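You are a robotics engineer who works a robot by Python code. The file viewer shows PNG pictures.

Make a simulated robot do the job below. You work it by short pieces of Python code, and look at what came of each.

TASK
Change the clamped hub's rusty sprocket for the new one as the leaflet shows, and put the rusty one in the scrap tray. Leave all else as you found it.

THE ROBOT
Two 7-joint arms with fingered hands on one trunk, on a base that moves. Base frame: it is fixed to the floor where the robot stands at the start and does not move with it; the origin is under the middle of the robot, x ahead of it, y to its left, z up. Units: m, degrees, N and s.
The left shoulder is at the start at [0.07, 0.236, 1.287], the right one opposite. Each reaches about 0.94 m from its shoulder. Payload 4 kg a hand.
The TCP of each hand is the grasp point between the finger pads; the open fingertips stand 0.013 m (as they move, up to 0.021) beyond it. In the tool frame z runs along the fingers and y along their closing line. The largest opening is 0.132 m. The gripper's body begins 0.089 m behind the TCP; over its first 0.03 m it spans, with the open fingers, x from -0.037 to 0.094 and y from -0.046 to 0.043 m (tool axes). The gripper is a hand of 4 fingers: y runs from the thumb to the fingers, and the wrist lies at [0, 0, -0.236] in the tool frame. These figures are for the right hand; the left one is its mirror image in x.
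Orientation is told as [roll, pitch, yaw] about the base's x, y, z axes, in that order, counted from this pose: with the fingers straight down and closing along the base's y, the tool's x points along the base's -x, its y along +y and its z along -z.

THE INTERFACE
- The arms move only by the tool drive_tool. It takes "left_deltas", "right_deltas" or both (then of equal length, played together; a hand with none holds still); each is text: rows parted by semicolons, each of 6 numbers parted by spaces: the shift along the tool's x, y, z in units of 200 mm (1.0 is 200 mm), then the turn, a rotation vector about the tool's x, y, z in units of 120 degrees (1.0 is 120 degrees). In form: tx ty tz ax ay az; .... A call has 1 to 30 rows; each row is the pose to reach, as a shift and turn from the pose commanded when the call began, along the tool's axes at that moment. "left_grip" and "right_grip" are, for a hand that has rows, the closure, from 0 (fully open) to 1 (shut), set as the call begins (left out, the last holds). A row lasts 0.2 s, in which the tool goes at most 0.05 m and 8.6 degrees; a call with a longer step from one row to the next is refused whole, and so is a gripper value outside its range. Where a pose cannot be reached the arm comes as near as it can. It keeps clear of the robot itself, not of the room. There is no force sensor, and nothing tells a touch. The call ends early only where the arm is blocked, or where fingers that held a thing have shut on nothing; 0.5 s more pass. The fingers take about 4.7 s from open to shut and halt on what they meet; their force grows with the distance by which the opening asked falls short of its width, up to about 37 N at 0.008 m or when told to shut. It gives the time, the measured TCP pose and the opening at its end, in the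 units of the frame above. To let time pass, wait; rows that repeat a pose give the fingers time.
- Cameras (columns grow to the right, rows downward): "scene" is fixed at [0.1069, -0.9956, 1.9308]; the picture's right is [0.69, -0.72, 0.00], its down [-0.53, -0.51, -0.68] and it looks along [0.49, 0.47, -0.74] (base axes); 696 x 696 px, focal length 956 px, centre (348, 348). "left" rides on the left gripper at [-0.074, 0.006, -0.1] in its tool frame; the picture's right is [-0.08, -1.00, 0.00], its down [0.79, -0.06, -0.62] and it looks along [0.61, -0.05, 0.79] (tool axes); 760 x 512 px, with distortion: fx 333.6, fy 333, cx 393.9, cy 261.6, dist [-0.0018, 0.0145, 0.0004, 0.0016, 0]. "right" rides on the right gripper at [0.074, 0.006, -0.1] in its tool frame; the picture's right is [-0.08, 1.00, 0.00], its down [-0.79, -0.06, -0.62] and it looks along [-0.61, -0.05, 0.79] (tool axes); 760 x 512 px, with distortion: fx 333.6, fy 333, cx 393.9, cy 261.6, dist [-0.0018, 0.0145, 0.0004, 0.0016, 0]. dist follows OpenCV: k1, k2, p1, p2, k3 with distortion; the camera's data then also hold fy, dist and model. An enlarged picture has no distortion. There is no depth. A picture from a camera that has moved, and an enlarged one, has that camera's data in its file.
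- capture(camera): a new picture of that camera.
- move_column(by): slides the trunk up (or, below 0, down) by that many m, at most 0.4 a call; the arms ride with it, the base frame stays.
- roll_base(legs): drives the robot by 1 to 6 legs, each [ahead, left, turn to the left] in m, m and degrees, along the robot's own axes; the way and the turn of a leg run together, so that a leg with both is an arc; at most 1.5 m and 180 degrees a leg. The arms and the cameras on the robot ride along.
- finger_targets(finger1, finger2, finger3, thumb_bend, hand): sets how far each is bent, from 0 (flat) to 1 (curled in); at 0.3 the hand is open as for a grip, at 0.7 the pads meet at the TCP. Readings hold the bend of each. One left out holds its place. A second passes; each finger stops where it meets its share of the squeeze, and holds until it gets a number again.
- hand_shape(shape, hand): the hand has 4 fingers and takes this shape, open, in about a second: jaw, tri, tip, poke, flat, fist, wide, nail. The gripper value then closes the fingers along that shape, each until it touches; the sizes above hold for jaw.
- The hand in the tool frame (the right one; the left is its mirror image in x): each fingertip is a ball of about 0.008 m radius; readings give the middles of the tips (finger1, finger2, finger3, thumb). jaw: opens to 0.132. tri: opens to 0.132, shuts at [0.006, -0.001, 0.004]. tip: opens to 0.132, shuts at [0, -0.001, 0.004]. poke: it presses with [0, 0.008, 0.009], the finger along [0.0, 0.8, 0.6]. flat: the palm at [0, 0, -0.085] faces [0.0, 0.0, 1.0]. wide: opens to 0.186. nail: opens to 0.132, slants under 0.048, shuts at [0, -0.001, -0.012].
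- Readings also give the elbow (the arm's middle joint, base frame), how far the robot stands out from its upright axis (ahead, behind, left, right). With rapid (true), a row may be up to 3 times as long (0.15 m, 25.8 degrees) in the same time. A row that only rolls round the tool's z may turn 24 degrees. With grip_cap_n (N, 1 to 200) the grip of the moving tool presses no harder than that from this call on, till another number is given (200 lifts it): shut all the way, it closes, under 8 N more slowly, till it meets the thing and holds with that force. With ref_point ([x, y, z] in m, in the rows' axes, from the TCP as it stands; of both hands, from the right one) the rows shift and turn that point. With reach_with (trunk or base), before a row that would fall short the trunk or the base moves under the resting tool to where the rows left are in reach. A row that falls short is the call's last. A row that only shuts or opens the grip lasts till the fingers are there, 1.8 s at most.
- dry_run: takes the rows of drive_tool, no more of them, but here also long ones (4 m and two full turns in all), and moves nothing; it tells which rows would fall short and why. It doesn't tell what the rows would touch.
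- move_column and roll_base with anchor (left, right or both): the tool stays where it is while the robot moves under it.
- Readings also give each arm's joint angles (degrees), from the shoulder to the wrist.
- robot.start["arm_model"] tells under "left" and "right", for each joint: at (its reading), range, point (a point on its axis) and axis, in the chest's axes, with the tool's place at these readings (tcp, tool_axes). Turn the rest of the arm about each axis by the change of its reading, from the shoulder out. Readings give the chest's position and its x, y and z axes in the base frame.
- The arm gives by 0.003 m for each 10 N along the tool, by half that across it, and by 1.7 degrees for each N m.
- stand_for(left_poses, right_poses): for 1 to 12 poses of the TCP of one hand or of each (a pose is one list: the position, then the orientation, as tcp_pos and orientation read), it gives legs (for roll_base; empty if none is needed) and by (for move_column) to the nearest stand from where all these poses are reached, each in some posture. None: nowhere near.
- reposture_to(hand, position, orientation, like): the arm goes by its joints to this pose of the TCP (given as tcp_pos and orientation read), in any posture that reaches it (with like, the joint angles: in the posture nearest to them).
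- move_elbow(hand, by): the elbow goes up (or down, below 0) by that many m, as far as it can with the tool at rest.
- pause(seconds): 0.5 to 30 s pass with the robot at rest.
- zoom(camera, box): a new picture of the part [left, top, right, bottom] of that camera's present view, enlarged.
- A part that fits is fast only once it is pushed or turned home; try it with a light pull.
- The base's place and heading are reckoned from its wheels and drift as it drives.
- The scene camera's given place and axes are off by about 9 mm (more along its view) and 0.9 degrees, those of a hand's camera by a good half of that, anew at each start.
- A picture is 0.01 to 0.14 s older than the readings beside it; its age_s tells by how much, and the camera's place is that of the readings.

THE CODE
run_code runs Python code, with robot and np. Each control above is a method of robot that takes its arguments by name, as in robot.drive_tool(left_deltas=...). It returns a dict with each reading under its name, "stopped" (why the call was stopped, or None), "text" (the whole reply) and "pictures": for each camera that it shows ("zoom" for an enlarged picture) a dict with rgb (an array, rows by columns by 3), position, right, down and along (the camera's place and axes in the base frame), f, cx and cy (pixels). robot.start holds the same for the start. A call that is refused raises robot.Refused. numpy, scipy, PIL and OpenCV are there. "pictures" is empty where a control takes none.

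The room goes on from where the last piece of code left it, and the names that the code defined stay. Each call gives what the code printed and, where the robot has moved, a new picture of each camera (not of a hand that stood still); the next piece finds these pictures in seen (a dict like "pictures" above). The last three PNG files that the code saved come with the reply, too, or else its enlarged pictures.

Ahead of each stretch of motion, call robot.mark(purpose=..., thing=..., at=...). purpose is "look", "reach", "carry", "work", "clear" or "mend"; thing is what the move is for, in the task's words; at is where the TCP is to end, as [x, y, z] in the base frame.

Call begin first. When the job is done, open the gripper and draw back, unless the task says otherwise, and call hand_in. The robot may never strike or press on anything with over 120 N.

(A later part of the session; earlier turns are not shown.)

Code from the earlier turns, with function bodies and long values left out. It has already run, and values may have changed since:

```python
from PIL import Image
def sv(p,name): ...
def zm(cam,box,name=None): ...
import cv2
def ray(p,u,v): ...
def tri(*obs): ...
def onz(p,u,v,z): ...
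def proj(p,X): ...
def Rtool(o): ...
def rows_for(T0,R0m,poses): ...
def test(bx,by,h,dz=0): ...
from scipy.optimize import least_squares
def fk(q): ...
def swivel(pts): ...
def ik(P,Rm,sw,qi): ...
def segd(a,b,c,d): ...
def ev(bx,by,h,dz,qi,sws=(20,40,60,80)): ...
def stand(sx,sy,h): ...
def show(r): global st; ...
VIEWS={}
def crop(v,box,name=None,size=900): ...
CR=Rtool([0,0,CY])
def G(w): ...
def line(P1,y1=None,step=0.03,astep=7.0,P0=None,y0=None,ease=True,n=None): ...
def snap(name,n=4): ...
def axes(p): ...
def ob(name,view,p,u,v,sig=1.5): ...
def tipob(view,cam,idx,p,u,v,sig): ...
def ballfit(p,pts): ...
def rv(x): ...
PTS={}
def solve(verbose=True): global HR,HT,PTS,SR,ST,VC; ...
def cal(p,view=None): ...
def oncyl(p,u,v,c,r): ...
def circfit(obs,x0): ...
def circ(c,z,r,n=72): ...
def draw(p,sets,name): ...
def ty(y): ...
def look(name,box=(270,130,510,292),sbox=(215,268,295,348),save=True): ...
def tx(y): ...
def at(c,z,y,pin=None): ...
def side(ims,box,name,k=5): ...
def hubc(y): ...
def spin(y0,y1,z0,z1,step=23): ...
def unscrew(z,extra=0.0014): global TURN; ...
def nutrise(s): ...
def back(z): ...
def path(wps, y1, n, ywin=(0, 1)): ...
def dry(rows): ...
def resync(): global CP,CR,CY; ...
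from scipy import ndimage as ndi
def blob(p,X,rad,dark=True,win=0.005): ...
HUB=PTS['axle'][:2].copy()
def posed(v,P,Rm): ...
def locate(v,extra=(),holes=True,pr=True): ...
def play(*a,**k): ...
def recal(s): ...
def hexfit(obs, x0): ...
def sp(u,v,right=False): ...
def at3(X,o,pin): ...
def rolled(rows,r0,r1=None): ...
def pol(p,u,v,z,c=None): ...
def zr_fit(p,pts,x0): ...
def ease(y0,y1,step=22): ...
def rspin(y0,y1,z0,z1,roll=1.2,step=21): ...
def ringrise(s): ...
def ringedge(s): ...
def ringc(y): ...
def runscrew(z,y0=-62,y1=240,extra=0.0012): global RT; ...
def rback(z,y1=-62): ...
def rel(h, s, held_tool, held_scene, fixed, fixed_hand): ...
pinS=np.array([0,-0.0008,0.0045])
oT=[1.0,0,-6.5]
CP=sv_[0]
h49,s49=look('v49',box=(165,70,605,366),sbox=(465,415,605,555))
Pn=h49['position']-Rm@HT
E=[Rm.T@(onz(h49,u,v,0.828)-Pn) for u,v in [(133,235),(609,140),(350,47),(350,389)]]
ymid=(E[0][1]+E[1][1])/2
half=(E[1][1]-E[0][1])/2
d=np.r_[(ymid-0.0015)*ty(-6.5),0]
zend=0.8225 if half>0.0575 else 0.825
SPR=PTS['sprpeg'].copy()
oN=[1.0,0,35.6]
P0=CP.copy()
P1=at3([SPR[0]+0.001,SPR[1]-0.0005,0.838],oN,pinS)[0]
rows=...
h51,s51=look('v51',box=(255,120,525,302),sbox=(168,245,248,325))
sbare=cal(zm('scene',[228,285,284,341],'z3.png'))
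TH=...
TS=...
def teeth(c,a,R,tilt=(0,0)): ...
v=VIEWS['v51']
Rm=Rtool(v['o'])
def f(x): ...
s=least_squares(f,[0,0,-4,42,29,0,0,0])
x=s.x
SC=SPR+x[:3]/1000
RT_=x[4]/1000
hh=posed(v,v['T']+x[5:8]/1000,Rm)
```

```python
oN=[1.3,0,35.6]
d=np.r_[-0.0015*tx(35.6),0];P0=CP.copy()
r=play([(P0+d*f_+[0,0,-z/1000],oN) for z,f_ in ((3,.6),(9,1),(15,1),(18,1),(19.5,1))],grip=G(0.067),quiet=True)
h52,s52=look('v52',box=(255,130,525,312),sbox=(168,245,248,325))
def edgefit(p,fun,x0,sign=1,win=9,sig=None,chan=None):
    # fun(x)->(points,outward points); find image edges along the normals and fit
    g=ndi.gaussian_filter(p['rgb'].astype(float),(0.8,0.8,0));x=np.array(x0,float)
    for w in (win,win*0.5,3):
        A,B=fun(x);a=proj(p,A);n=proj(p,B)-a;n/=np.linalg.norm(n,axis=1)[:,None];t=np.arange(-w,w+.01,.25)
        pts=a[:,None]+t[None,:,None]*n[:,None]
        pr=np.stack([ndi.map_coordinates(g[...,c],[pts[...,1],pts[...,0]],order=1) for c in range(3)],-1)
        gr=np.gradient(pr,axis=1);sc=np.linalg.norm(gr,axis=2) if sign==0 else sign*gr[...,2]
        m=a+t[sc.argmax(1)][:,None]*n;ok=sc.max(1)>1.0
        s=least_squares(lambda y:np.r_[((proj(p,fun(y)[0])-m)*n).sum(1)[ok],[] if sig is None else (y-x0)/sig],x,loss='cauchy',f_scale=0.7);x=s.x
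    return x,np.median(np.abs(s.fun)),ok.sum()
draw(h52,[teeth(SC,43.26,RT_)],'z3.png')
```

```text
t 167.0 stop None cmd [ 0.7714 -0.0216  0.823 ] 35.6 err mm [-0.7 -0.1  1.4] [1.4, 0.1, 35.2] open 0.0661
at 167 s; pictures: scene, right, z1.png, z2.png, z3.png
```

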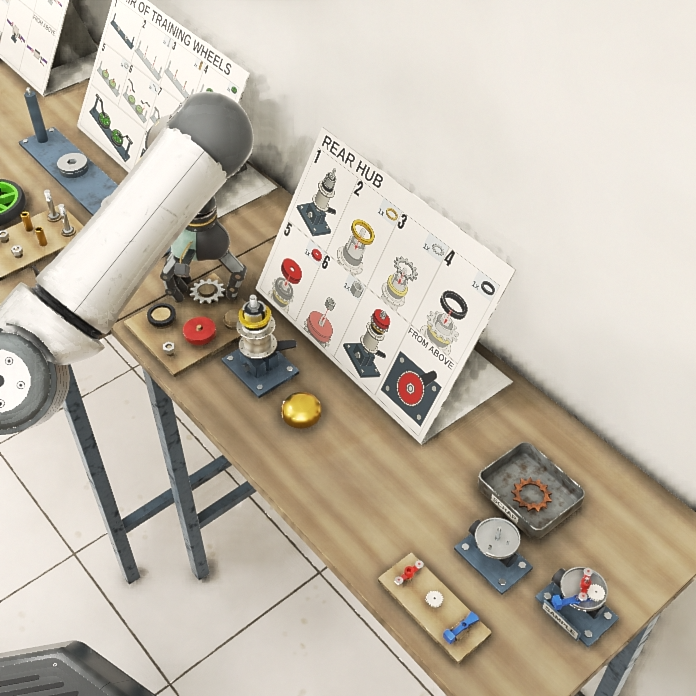

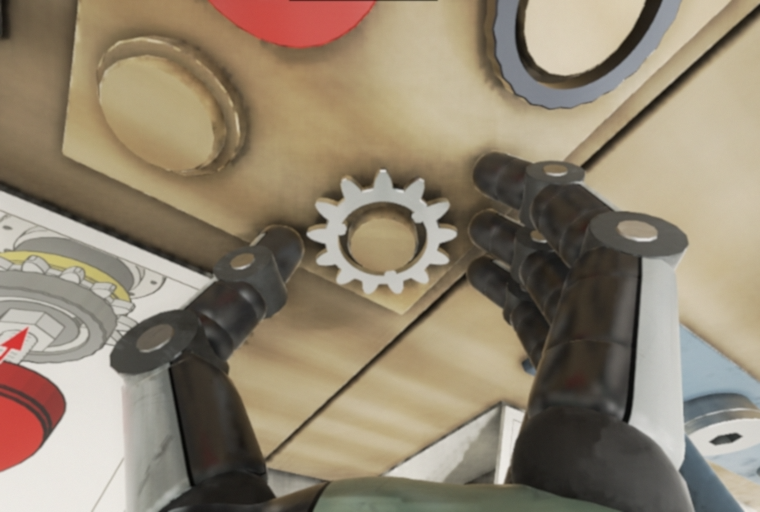

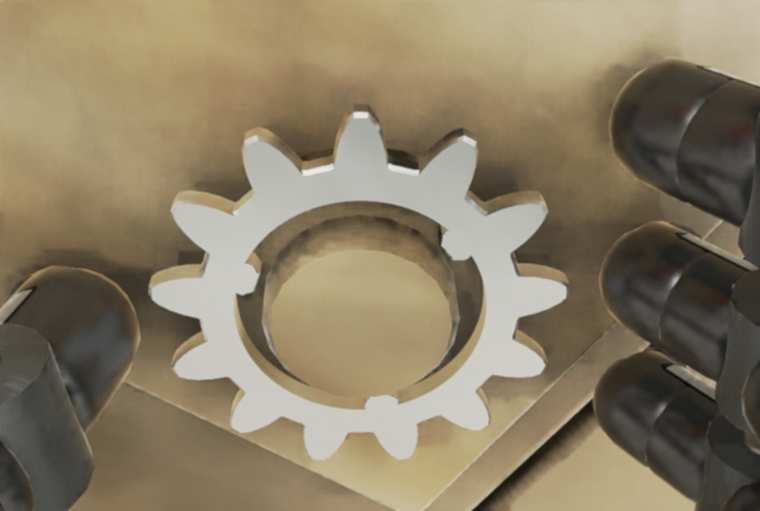

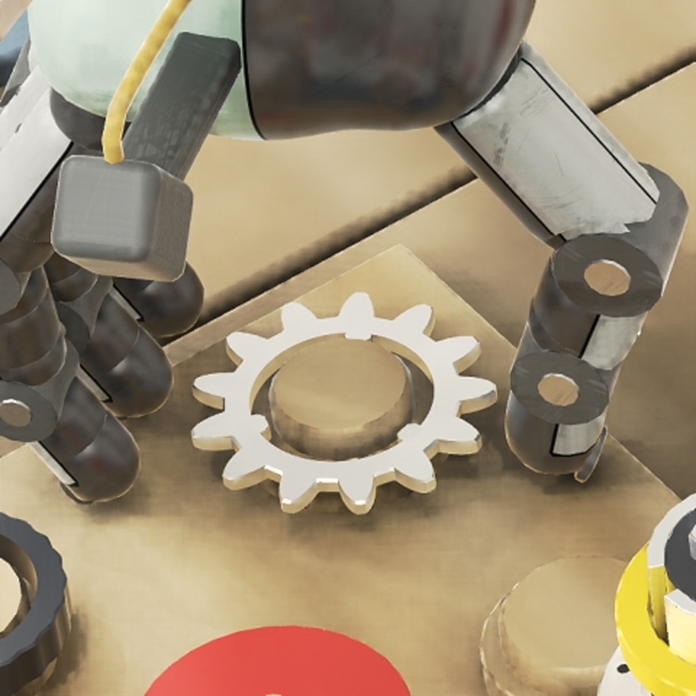

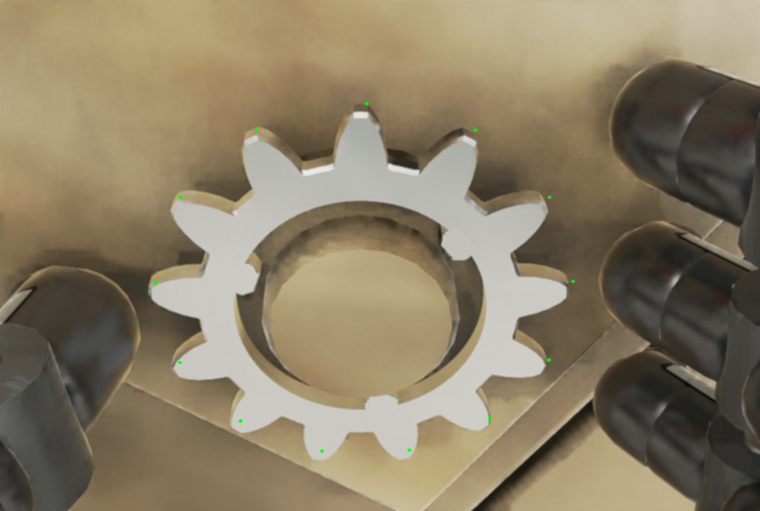

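```python
def sprfit(v,TH,P=None,Rm=None,tilt=False):
    P=v['T'] if P is None else P;Rm=Rtool(v['o']) if Rm is None else Rm;h=posed(v,P,Rm)
    ok=np.array([t is not None for t in TH]);T_=np.array([t for t in TH if t is not None],float)
    def f(x): return np.r_[(proj(h,teeth(P+x[:3]/1000,x[3],RT_,x[4:6]))[ok]-T_).ravel(),x[4:6]/(5 if tilt else .01)]
    s=least_squares(f,[0,0,-3,v['o'][2]+8,0,0]);x=s.x
    print('in tool',(Rm.T@x[:3]).round(2),'angle-yaw %.1f'%(x[3]-v['o'][2]),'tilt',x[4:6].round(1),'res %.1f'%np.abs(s.fun).max());return Rm.T@x[:3]/1000,x[3]-v['o'][2]
TH2=[(403,460),(316,460),(235,427),(173,369),(150,291),(174,204),(249,141),(361,115),(468,139),(544,204),(567,291),(543,370),(483,427)]
c,a=sprfit(VIEWS['v52'],TH2)
e=c-[0,-0.0005,0.0024];print(e*1000)
assert np.abs(e).max()<0.002
r=play([(CP+CR@e,oN)]*7,grip=1.0,cap=12)
h53,s53=look('v53',box=(255,130,525,312),sbox=(168,245,248,325))
```

```text
in tool [ 0.05 -0.94  3.22] angle-yaw 7.9 tilt [ 0. -0.] res 2.8
[ 0.0541 -0.4361  0.8235]
t 170.1 stop None cmd [ 0.7716 -0.022   0.8222] 35.6 err mm [ 0.5 -0.   2.1] [1.0, 0.1, 35.2] open 0.0466
   tips [[0.0235, 0.0234, 0.0048], [-0.0001, 0.0332, 0.0043], [-0.0229, 0.0239, 0.0054], [0.0, -0.0363, 0.0036]] bend [0.6, 0.55, 0.6, 0.53] q [-48.1, 133.1, 15.7, 95.4, -45.9, 24.1, 59.8] chest [0.1037, -0.19, 1.1557]
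at 170 s; pictures: scene, right, z1.png, z2.png
```

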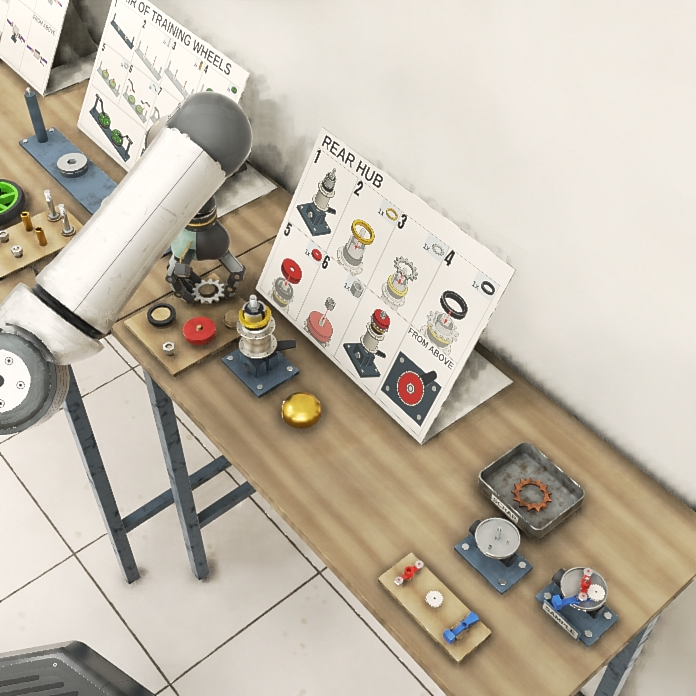

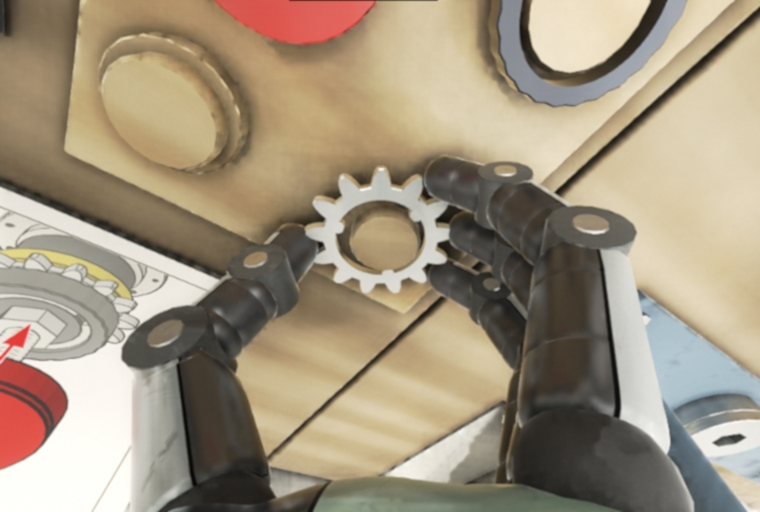

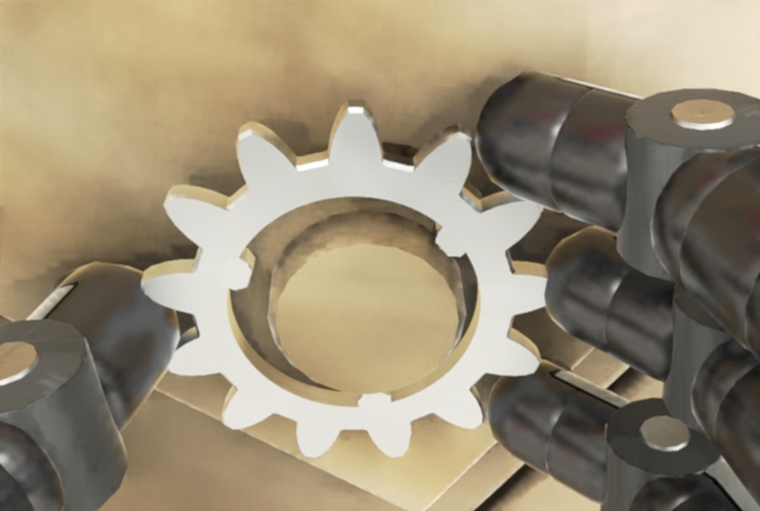

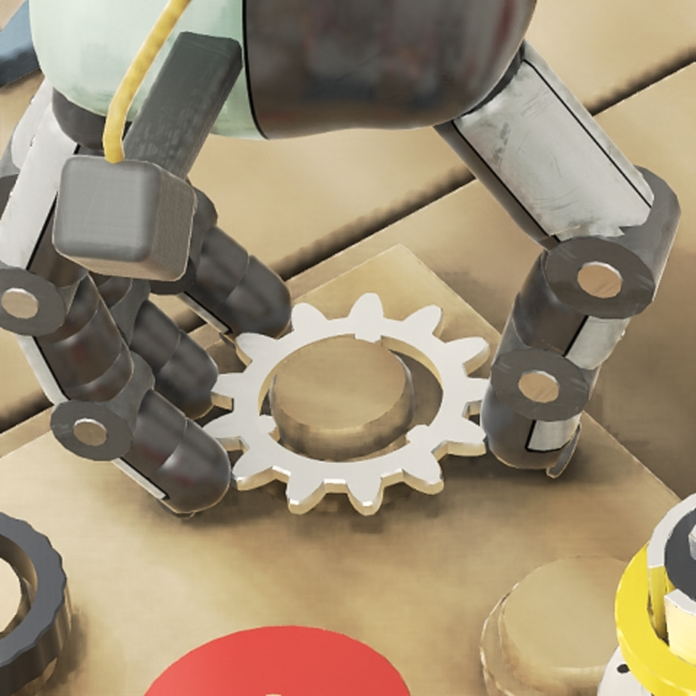

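```python
TH3=[(397,457),(309,457),(227,424),(166,366),(142,287),(167,199),(243,136),(356,110),(463,137),None,None,(538,369),(477,425)]
cS,aS=sprfit(VIEWS['v53'],TH3,tilt=True)
yawH=39.9+3.2-aS;print(yawH)
oH=[1.0,0,yawH]
P0=CP.copy();P1=at3([HUB[0],HUB[1]-0.0009,0.968],oH,cS)[0]
rows=rolled(path([(0.12,P0+[0,0,0.008]),(0.22,P0+[0,0,0.035]),(0.55,np.r_[(P0*.7+P1*.3)[:2],0.975]),(0.85,np.r_[(P0*.05+P1*.95)[:2],0.984]),(1,P1)],yawH,19),1.3,1.0);dry(rows)
robot.mark(purpose='carry',thing='new sprocket, onto the hub',at=[P1[0],P1[1],0.9295])
r=play(rows)
h54,s54=look('v54',box=(255,130,525,312),sbox=(205,255,295,345));q=locate(VIEWS['v54'])
```

```text
in tool [ 0.71 -1.76  3.02] angle-yaw 7.5 tilt [0.1 0.1] res 1.8
35.57751200826265
max step 0.026, 0.0 deg
every row is in reach
t 174.4 stop None cmd [ 0.7281 -0.198   0.971 ] 35.6 err mm [-2.5 -0.2  0.1] [1.0, 0.0, 35.3] open 0.0459
   tips [[0.0235, 0.0234, 0.0048], [-0.0001, 0.0332, 0.0043], [-0.0229, 0.0239, 0.0054], [0.0, -0.0363, 0.0036]] bend [0.6, 0.55, 0.6, 0.53] q [11.8, 124.0, -16.7, 117.6, -70.1, 28.5, 44.1] chest [0.1046, -0.1913, 1.1561]
n 3 res 2.0 P [ 0.7266 -0.1968  0.9714] P-cmd [-1.5  1.2  0.3] rot [ 0.03 -0.   -0.33] axle in tool [-0.4 -3.1 14.1]
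at 174 s; pictures: scene, right, z1.png, z2.png
```

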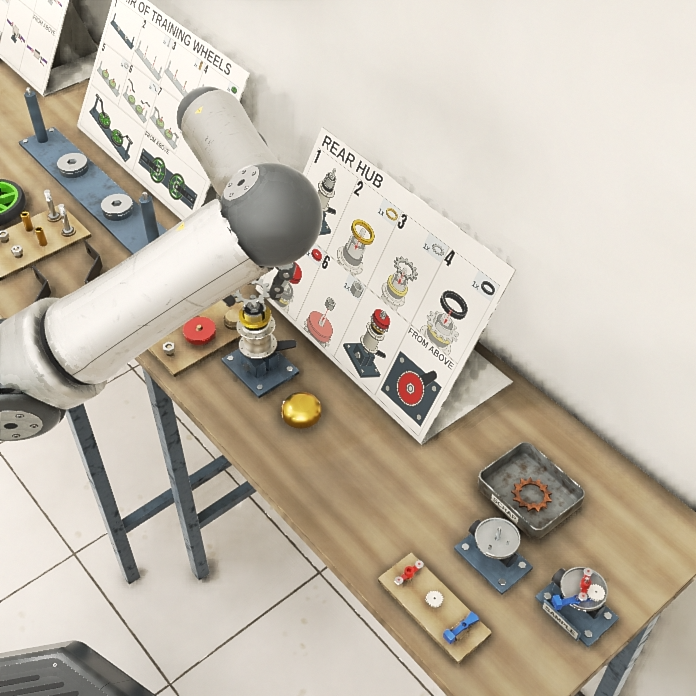

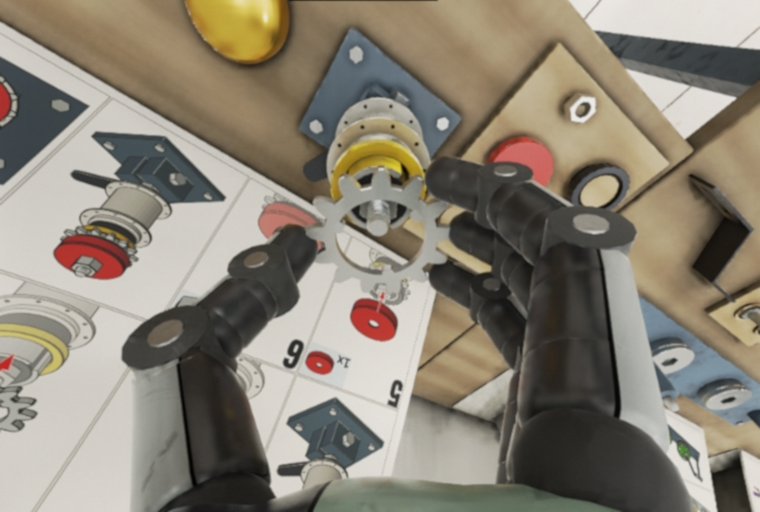

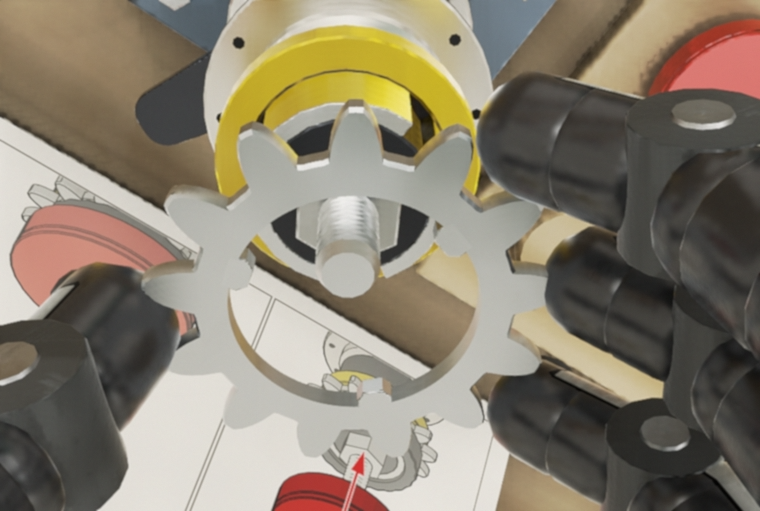

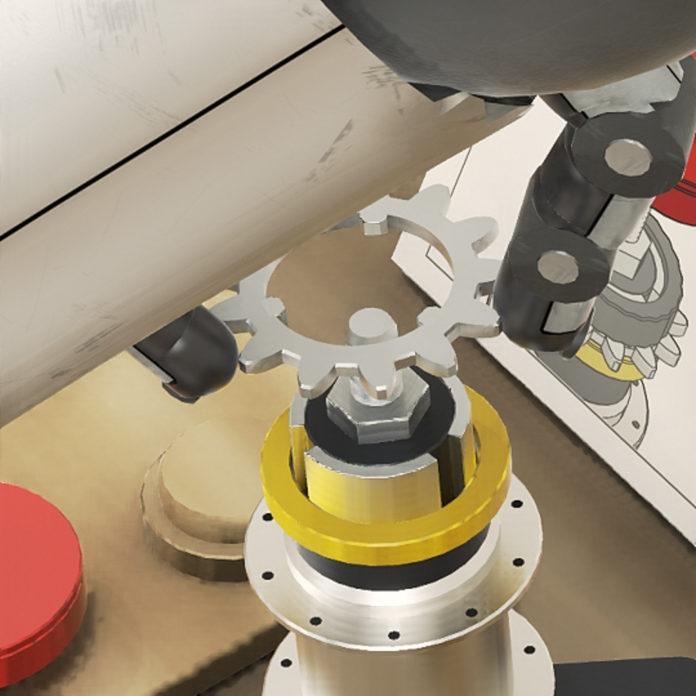

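```python
oH=[1.0,0,35.9]
XS=np.r_[HUB+[0.0012,-0.0011],0]
r=play([at3(XS+[0,0,z],oH,cS) for z in (0.963,0.954,0.946,0.9412,0.9390)])
h55,s55=look('v55',box=(255,130,525,312),sbox=(225,282,285,342));q=locate(VIEWS['v55'])
```

```text
t 175.6 stop None cmd [ 0.7293 -0.1983  0.942 ] 35.9 err mm [ 0.2 -0.2 -0.2] [1.0, 0.1, 35.9] open 0.0459
   tips [[0.0235, 0.0234, 0.0048], [-0.0001, 0.0332, 0.0043], [-0.0229, 0.0239, 0.0054], [0.0, -0.0363, 0.0036]] bend [0.6, 0.55, 0.6, 0.53] q [10.5, 121.3, -18.9, 117.8, -68.3, 24.7, 43.8] chest [0.1047, -0.1914, 1.1561]
n 4 res 1.2 P [ 0.729  -0.198   0.9417] P-cmd [-0.3  0.3 -0.3] rot [-0.04  0.09 -0.09] axle in tool [  1.   -0.3 -15.5]
at 176 s; pictures: scene, right, z1.png, z2.png
```

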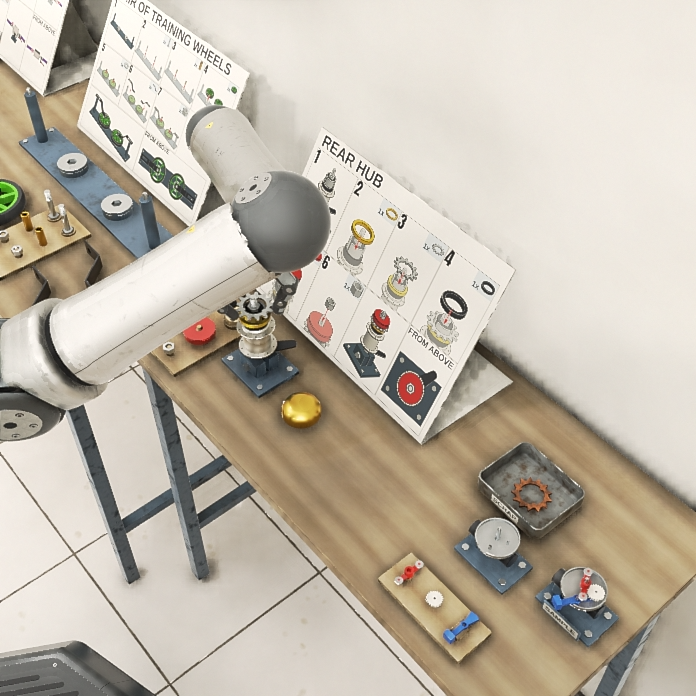

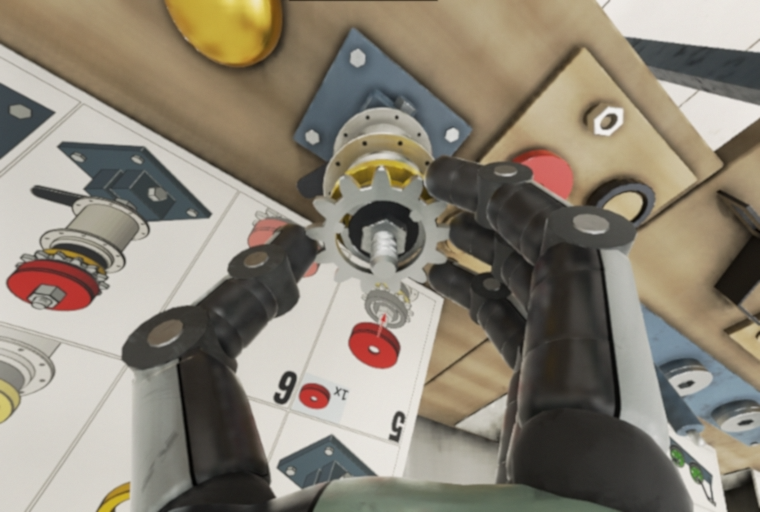

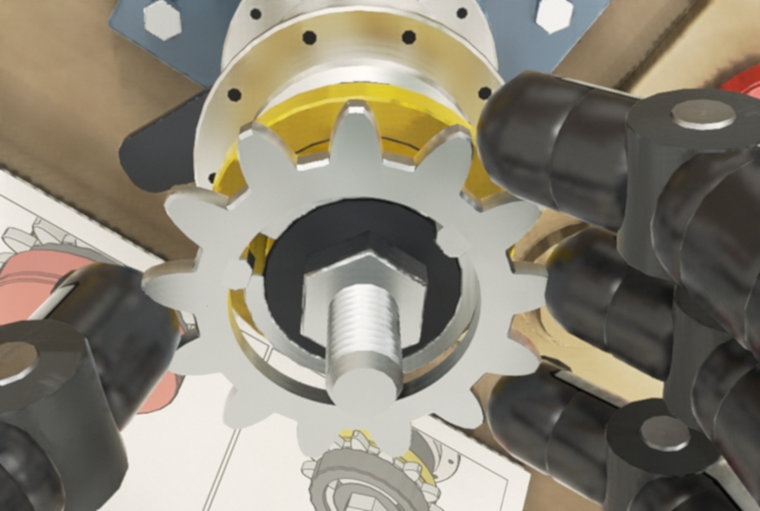

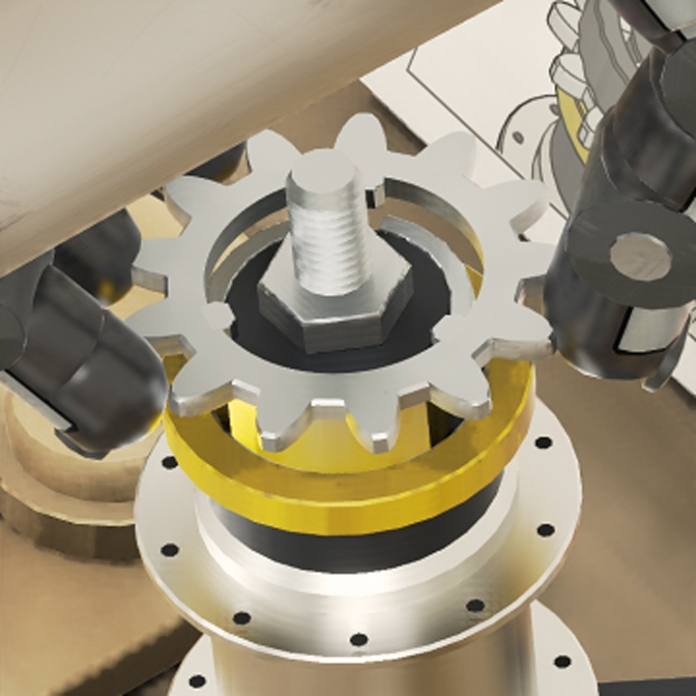

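```python
q=locate(VIEWS['v55'],extra=[(PTS['axle'],(364,395))])
Xh=q['P']+q['Rm']@cS;print('by hand cam',(Xh-np.r_[HUB,0])*1000)
pts=[(204,285),(484,265),(345,372),(260,352),(420,354),(440,197),(240,212),(390,177)]
def cen(p,pts,z):
    s=least_squares(lambda x:[np.linalg.norm(onz(p,u,v,z)[:2]-HUB-x[:2]/1000)*1000-x[2] for u,v in pts],[0,0,17]);return s.x,np.abs(s.fun).max()
for z in (Xh[2],Xh[2]+0.0005): print('by scene',z,cen(s55,pts,z))
draw(q,[circ(HUB,0.9339,0.0172),circ(HUB,0.9339,0.0143),circ(Xh,Xh[2],0.0176)],'z1.png')
draw(s55,[circ(HUB,0.9339,0.0172),circ(HUB,0.9339,0.0143),circ(Xh,Xh[2],0.0176)],'z2.png')
Image.open('z1.png').crop((180,140,540,450)).resize((1080,930),Image.BICUBIC).save('z1.png')
Image.open('z2.png').crop((170,130,530,440)).resize((1080,930),Image.BICUBIC).save('z2.png')
```

```text
n 5 res 2.1 P [ 0.7291 -0.198   0.9415] P-cmd [-0.3  0.3 -0.6] rot [-0.    0.09 -0.1 ] axle in tool [  1.   -0.2 -15.7]
by hand cam [  0.9403  -0.8117 938.4483]
by scene 0.9384482541617365 (array([ 1.7675,  0.1857, 17.6689]), np.float64(0.4245124480613178))
by scene 0.9389482541617364 (array([ 1.4626, -0.211 , 17.6601]), np.float64(0.4243003113045418))
at 176 s; pictures: z1.png, z2.png
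```

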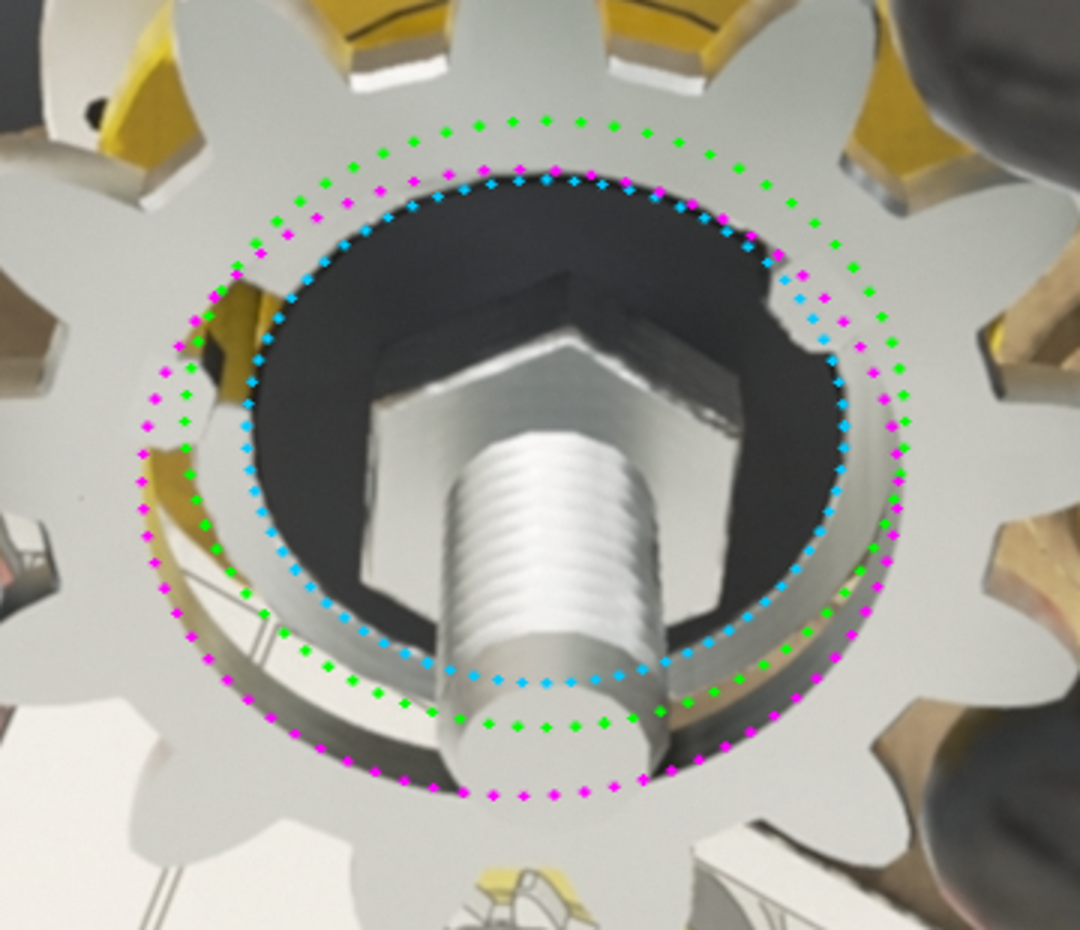

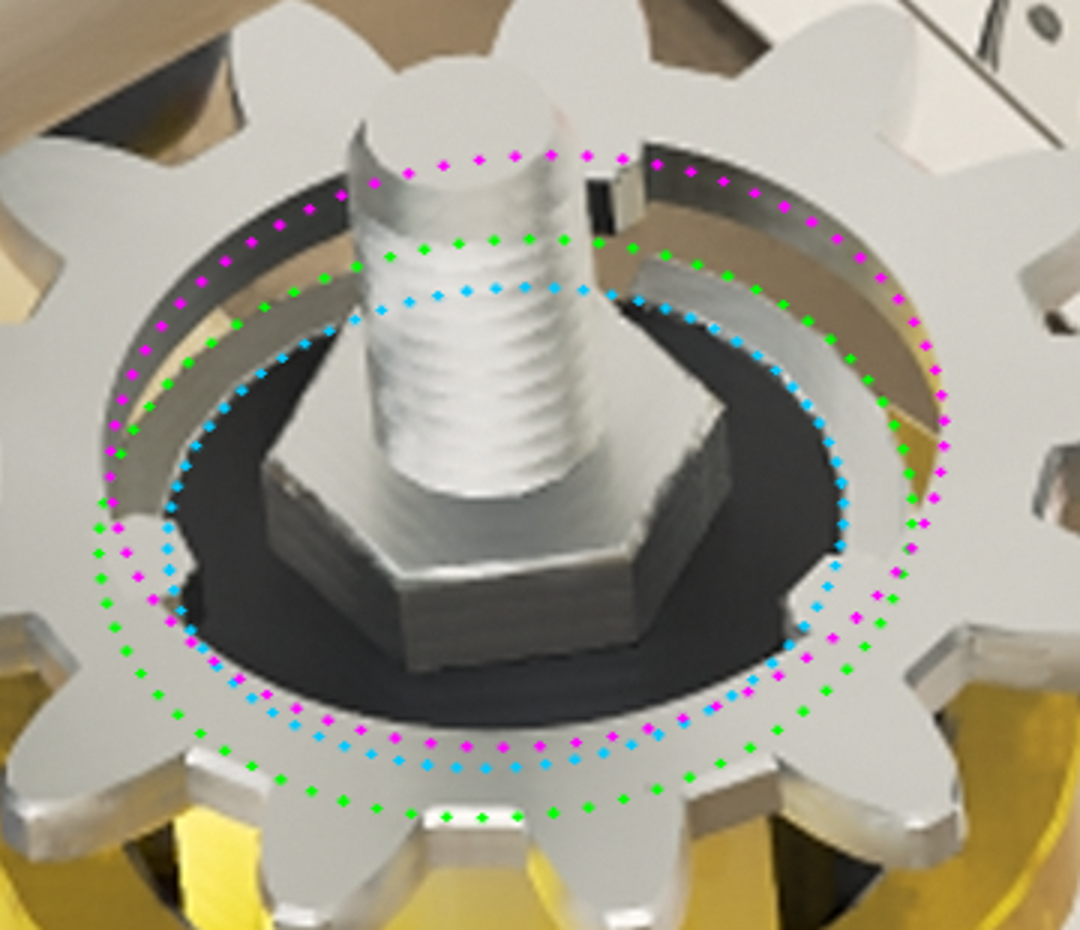

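```python
h56,s56=look('v56',box=(255,130,525,312),sbox=(225,282,285,342),save=False)
def shift(a,b,box):
    l,t,r_,b_=box;m=cv2.matchTemplate(b['rgb'][t-12:b_+12,l-12:r_+12],a['rgb'][t:b_,l:r_],cv2.TM_CCOEFF_NORMED);j,i=np.unravel_index(m.argmax(),m.shape)
    sub=lambda p,q_,r:0.5*(p-r)/(p-2*q_+r)
    return round(i-12+sub(*m[j,i-1:i+2]),2),round(j-12+sub(*m[j-1:j+2,i]),2)
print('hand',shift(h55,h56,(300,240,430,340)),'scene',shift(s55,s56,(250,380,410,455)))
r=robot.capture(camera='right');print(r['text'][:600])
q=locate(VIEWS['v56'])
Xh=q['P']+q['Rm']@cS;print('by hand cam',(Xh-np.r_[HUB,0])*1000)
draw(q,[circ(HUB,0.9339,0.0172),circ(HUB,0.9339,0.0143),circ(Xh,Xh[2],0.0176),circ(HUB,0.9572,0.004,24)],'z1.png')
draw(s56,[circ(HUB,0.9339,0.0172),circ(HUB,0.9339,0.0143),circ(Xh,Xh[2],0.0176),circ(HUB,0.9572,0.004,24)],'z2.png')
Image.open('z1.png').crop((180,140,540,450)).resize((1080,930),Image.BICUBIC).save('z1.png')
Image.open('z2.png').crop((170,130,530,440)).resize((1080,930),Image.BICUBIC).save('z2.png')
```

```text
hand (np.float64(0.01), np.float64(-0.01)) scene (np.float64(-0.0), np.float64(0.0))
taken
n 3 res 1.0 P [ 0.729  -0.198   0.9418] P-cmd [-0.4  0.3 -0.3] rot [-0.05  0.09 -0.04] axle in tool [  0.9  -0.3 -15.4]
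by hand cam [  0.8248  -0.8128 938.714 ]
at 176 s; pictures: z1.png, z2.png
```

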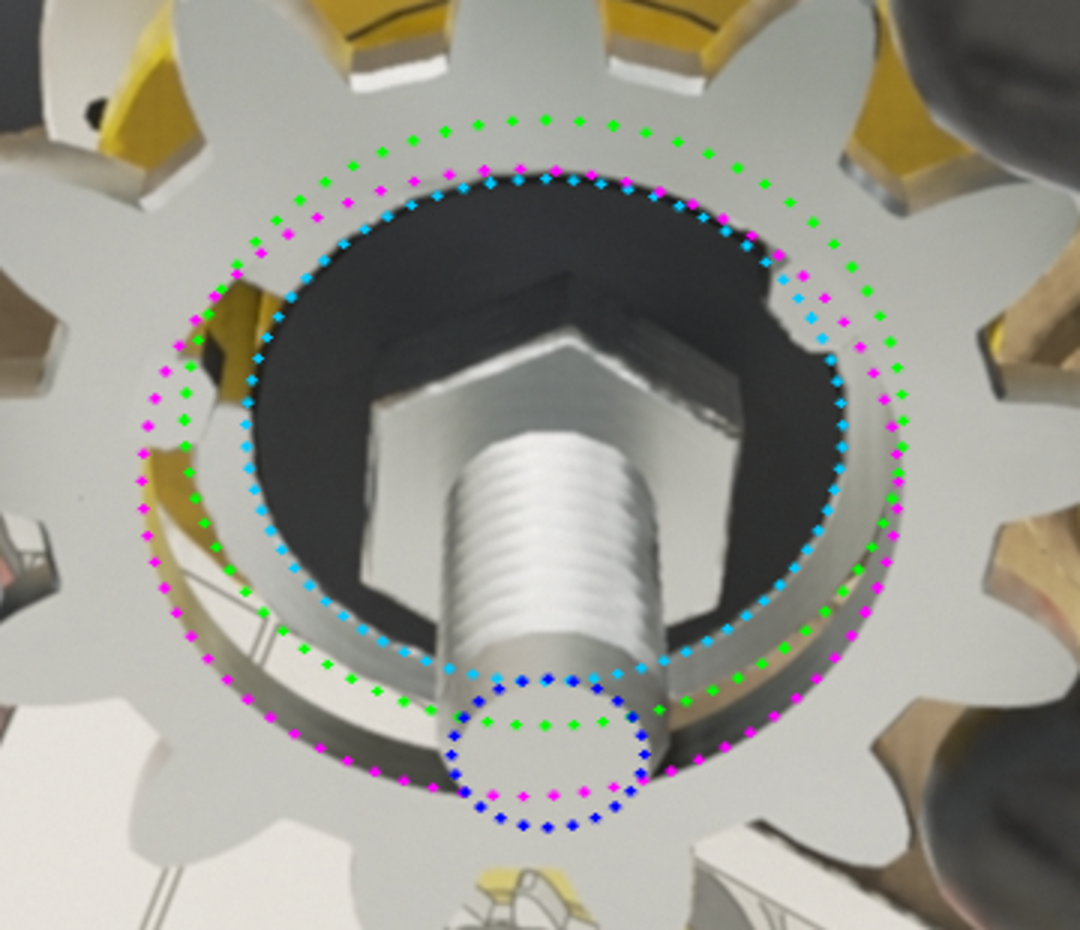

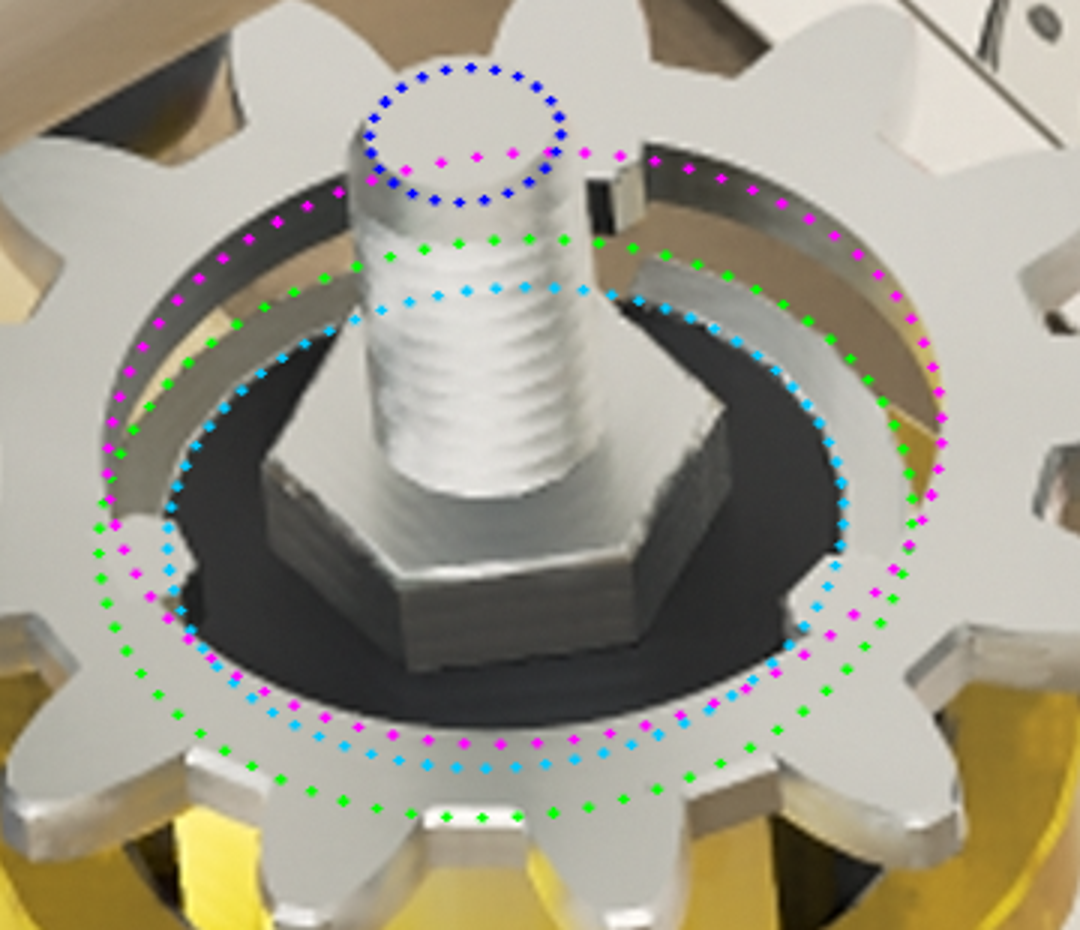

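```python
XS=XS+np.r_[0.00125*ty(35.9)+0.00045*tx(35.9),0]
r=play([at3(XS+[0,0,0.9386],oH,cS)],quiet=True)
h57,s57=look('v57',box=(255,130,525,312),sbox=(225,282,285,342),save=False);q=locate(VIEWS['v57'])
Xh=q['P']+q['Rm']@cS;e=(Xh[:2]-HUB)*1000;print('by hand cam',e,Xh[2],'tool',e@tx(35.9),e@ty(35.9))
print('hand',shift(h56,h57,(300,240,430,340)),'scene',shift(s56,s57,(250,380,410,455)))
if np.linalg.norm(e)<0.4:
    robot.mark(purpose='work',thing='new sprocket, slid down the grooves',at=list(at3(XS+[0,0,0.9256],oH,cS)[0]))
    r=play([at3(XS+[0,0,z],oH,cS) for z in (0.9376,0.9366,0.9354,0.9342)])
    h58,s58=look('v58',box=(255,130,525,312),sbox=(225,282,285,342));q=locate(VIEWS['v58'])
else: sv(h57,'z1.png');sv(s57,'z2.png')
```

```text
t 176.1 stop None cmd [ 0.7282 -0.1975  0.9416] 35.9 err mm [-0.5 -0.7  1.2] [1.0, 0.1, 35.9] open 0.0459
n 5 res 1.4 P [ 0.7277 -0.1974  0.9418] P-cmd [-0.5  0.1  0.2] rot [-0.03  0.1  -0.09] axle in tool [  0.2  -1.5 -15.4]
by hand cam [-0.4541 -0.2846] 0.9387758681196833 tool 0.5346759329176919 0.03575303524555083
hand (np.float64(-8.05), np.float64(5.64)) scene (np.float64(-9.4), np.float64(5.13))
at 176 s; pictures: scene, z1.png, z2.png
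```

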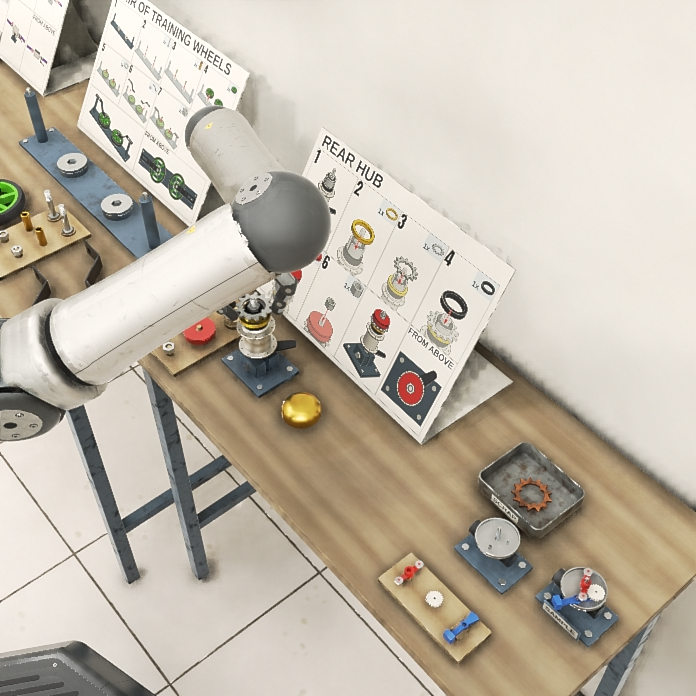

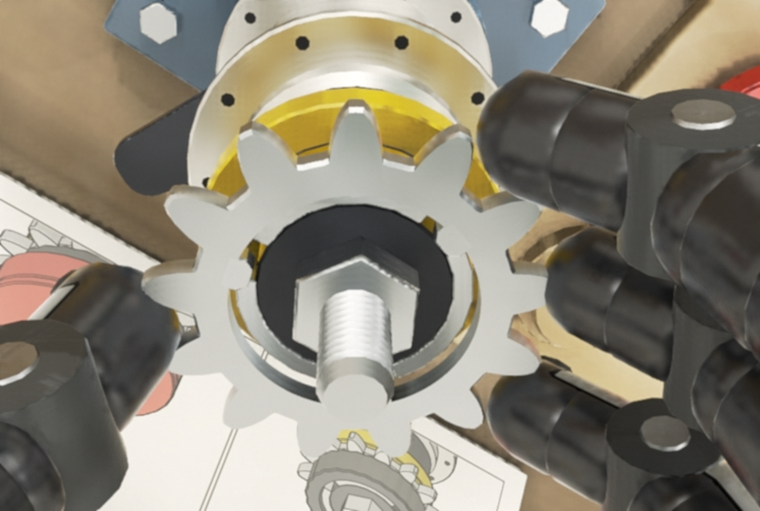

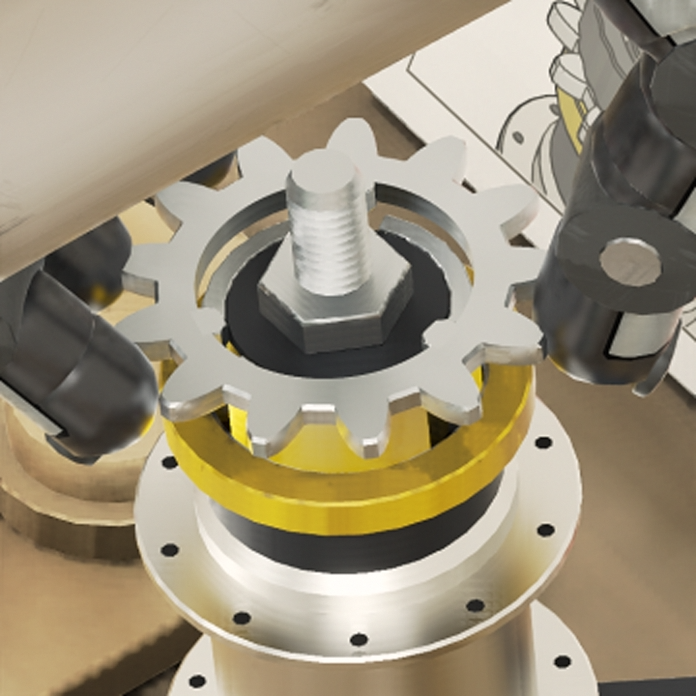

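```python
XS=XS+np.r_[-0.0002*tx(35.9),0]
robot.mark(purpose='work',thing='new sprocket, slid down the grooves',at=list(at3(XS+[0,0,0.9256],oH,cS)[0]))
r=play([at3(XS+[0,0,z],oH,cS) for z in (0.9376,0.9366,0.9356,0.9346)])
h58,s58=look('v58',box=(255,130,525,312),sbox=(225,282,285,342));q=locate(VIEWS['v58'])
Xh=q['P']+q['Rm']@cS;e=(Xh[:2]-HUB)*1000;print('by hand cam',e,Xh[2],'tool',e@tx(35.9),e@ty(35.9))
```

```text
t 177.2 stop None cmd [ 0.7284 -0.1974  0.9376] 35.9 err mm [-0.2 -0.8  0.9] [1.0, 0.1, 35.9] open 0.0459
   tips [[0.0235, 0.0234, 0.0048], [-0.0001, 0.0332, 0.0043], [-0.0229, 0.0239, 0.0054], [0.0, -0.0363, 0.0036]] bend [0.6, 0.55, 0.6, 0.53] q [10.2, 120.9, -18.9, 117.9, -68.1, 24.2, 44.1] chest [0.1048, -0.1913, 1.1561]
n 5 res 1.8 P [ 0.7285 -0.1969  0.9383] P-cmd [0.1 0.4 0.6] rot [-0.03  0.1  -0.1 ] axle in tool [  1.2  -1.3 -18.9]
by hand cam [0.3939 0.2117] 0.9352316222917949 tool -0.44317758343242575 -0.05945712904099101
at 177 s; pictures: scene, right, z1.png, z2.png
```

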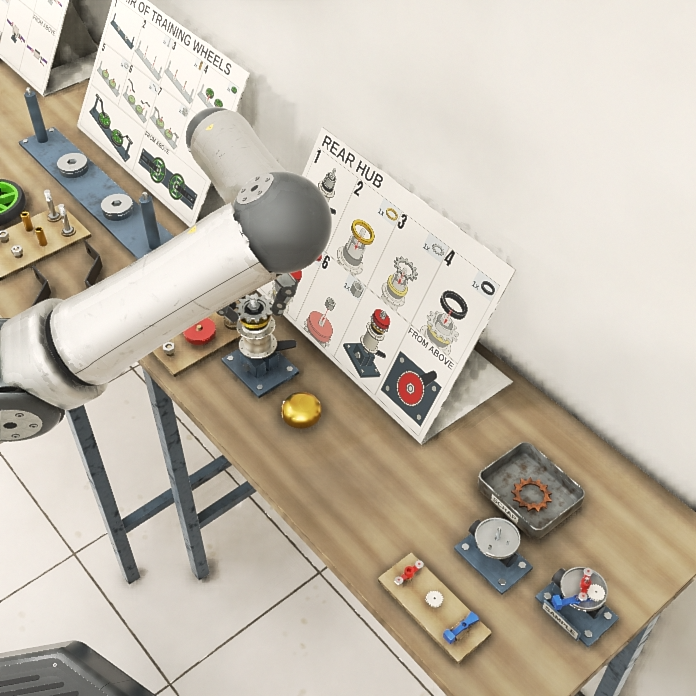

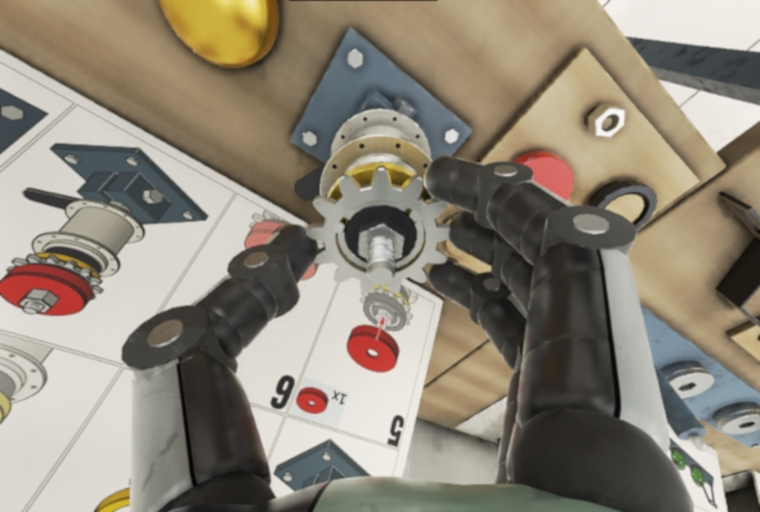

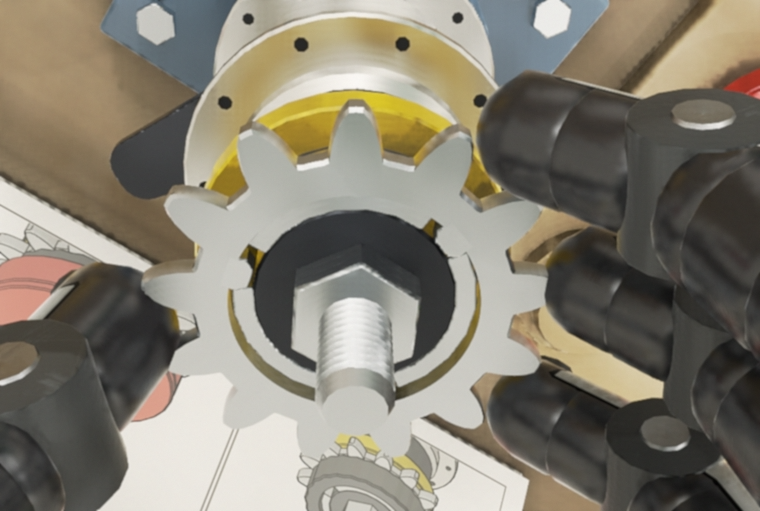

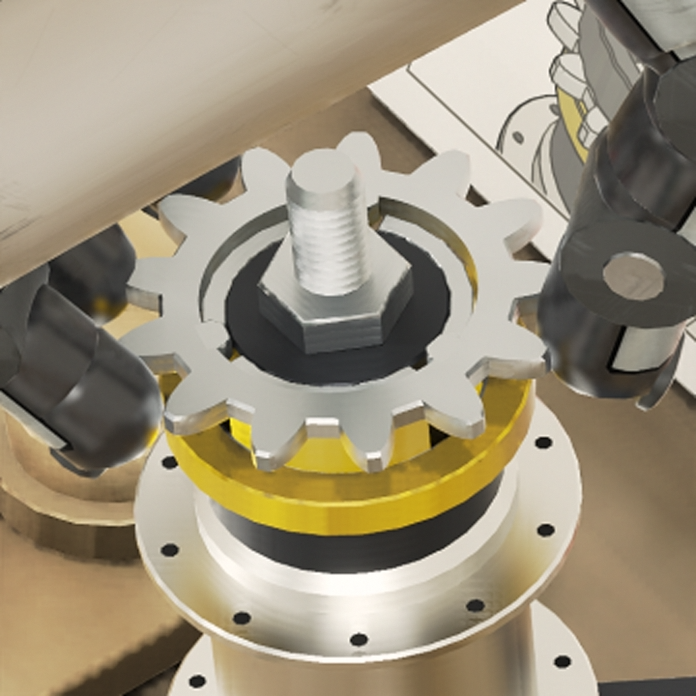

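```python
XS=XS+np.r_[0.0004*tx(35.9),0]
r=play([at3(XS+[0,0,z],oH,cS) for z in (0.9332,0.9315)],quiet=True)
h59,s59=look('v59',box=(255,130,525,312),sbox=(225,282,285,342));q=locate(VIEWS['v59'])
Xh=q['P']+q['Rm']@cS;sh=shift(h58,h59,(335,98,378,150));print(Xh,sh)
if Xh[2]<0.9328 and abs(sh[1])<2.5:
    r=play([at3(XS+[0,0,z],oH,cS) for z in (0.9295,0.9275,0.926,0.9248)])
    h60,s60=look('v60',box=(255,130,525,312),sbox=(225,282,285,342));q=locate(VIEWS['v60'])
    Xh=q['P']+q['Rm']@cS;print(Xh,shift(h58,h60,(335,98,378,150)))
```

```text
t 178.1 stop None cmd [ 0.7281 -0.1976  0.9345] 35.9 err mm [0.6 0.5 0.5] [1.0, 0.1, 35.9] open 0.0459
n 5 res 1.0 P [ 0.7287 -0.1969  0.935 ] P-cmd [0.6 0.7 0.5] rot [-0.03  0.09 -0.06] axle in tool [  1.3  -1.2 -22.2]
[ 0.7291 -0.1987  0.932 ] (np.float64(0.22), np.float64(0.01))
t 179.0 stop None cmd [ 0.7281 -0.1976  0.9278] 35.9 err mm [0.2 0.1 2.5] [1.0, 0.1, 35.9] open 0.0459
   tips [[0.0235, 0.0234, 0.0048], [-0.0001, 0.0332, 0.0043], [-0.0229, 0.0239, 0.0054], [0.0, -0.0363, 0.0036]] bend [0.6, 0.55, 0.6, 0.53] q [9.8, 120.1, -19.3, 118.1, -67.6, 22.9, 44.4] chest [0.1047, -0.1915, 1.1561]
n 5 res 1.2 P [ 0.7281 -0.1966  0.9296] P-cmd [0.  1.  1.8] rot [-0.03  0.09 -0.06] axle in tool [  1.   -1.6 -27.6]
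[ 0.7285 -0.1984  0.9266] (np.float64(0.13), np.float64(0.44))
at 179 s; pictures: scene, right, z1.png, z2.png
```

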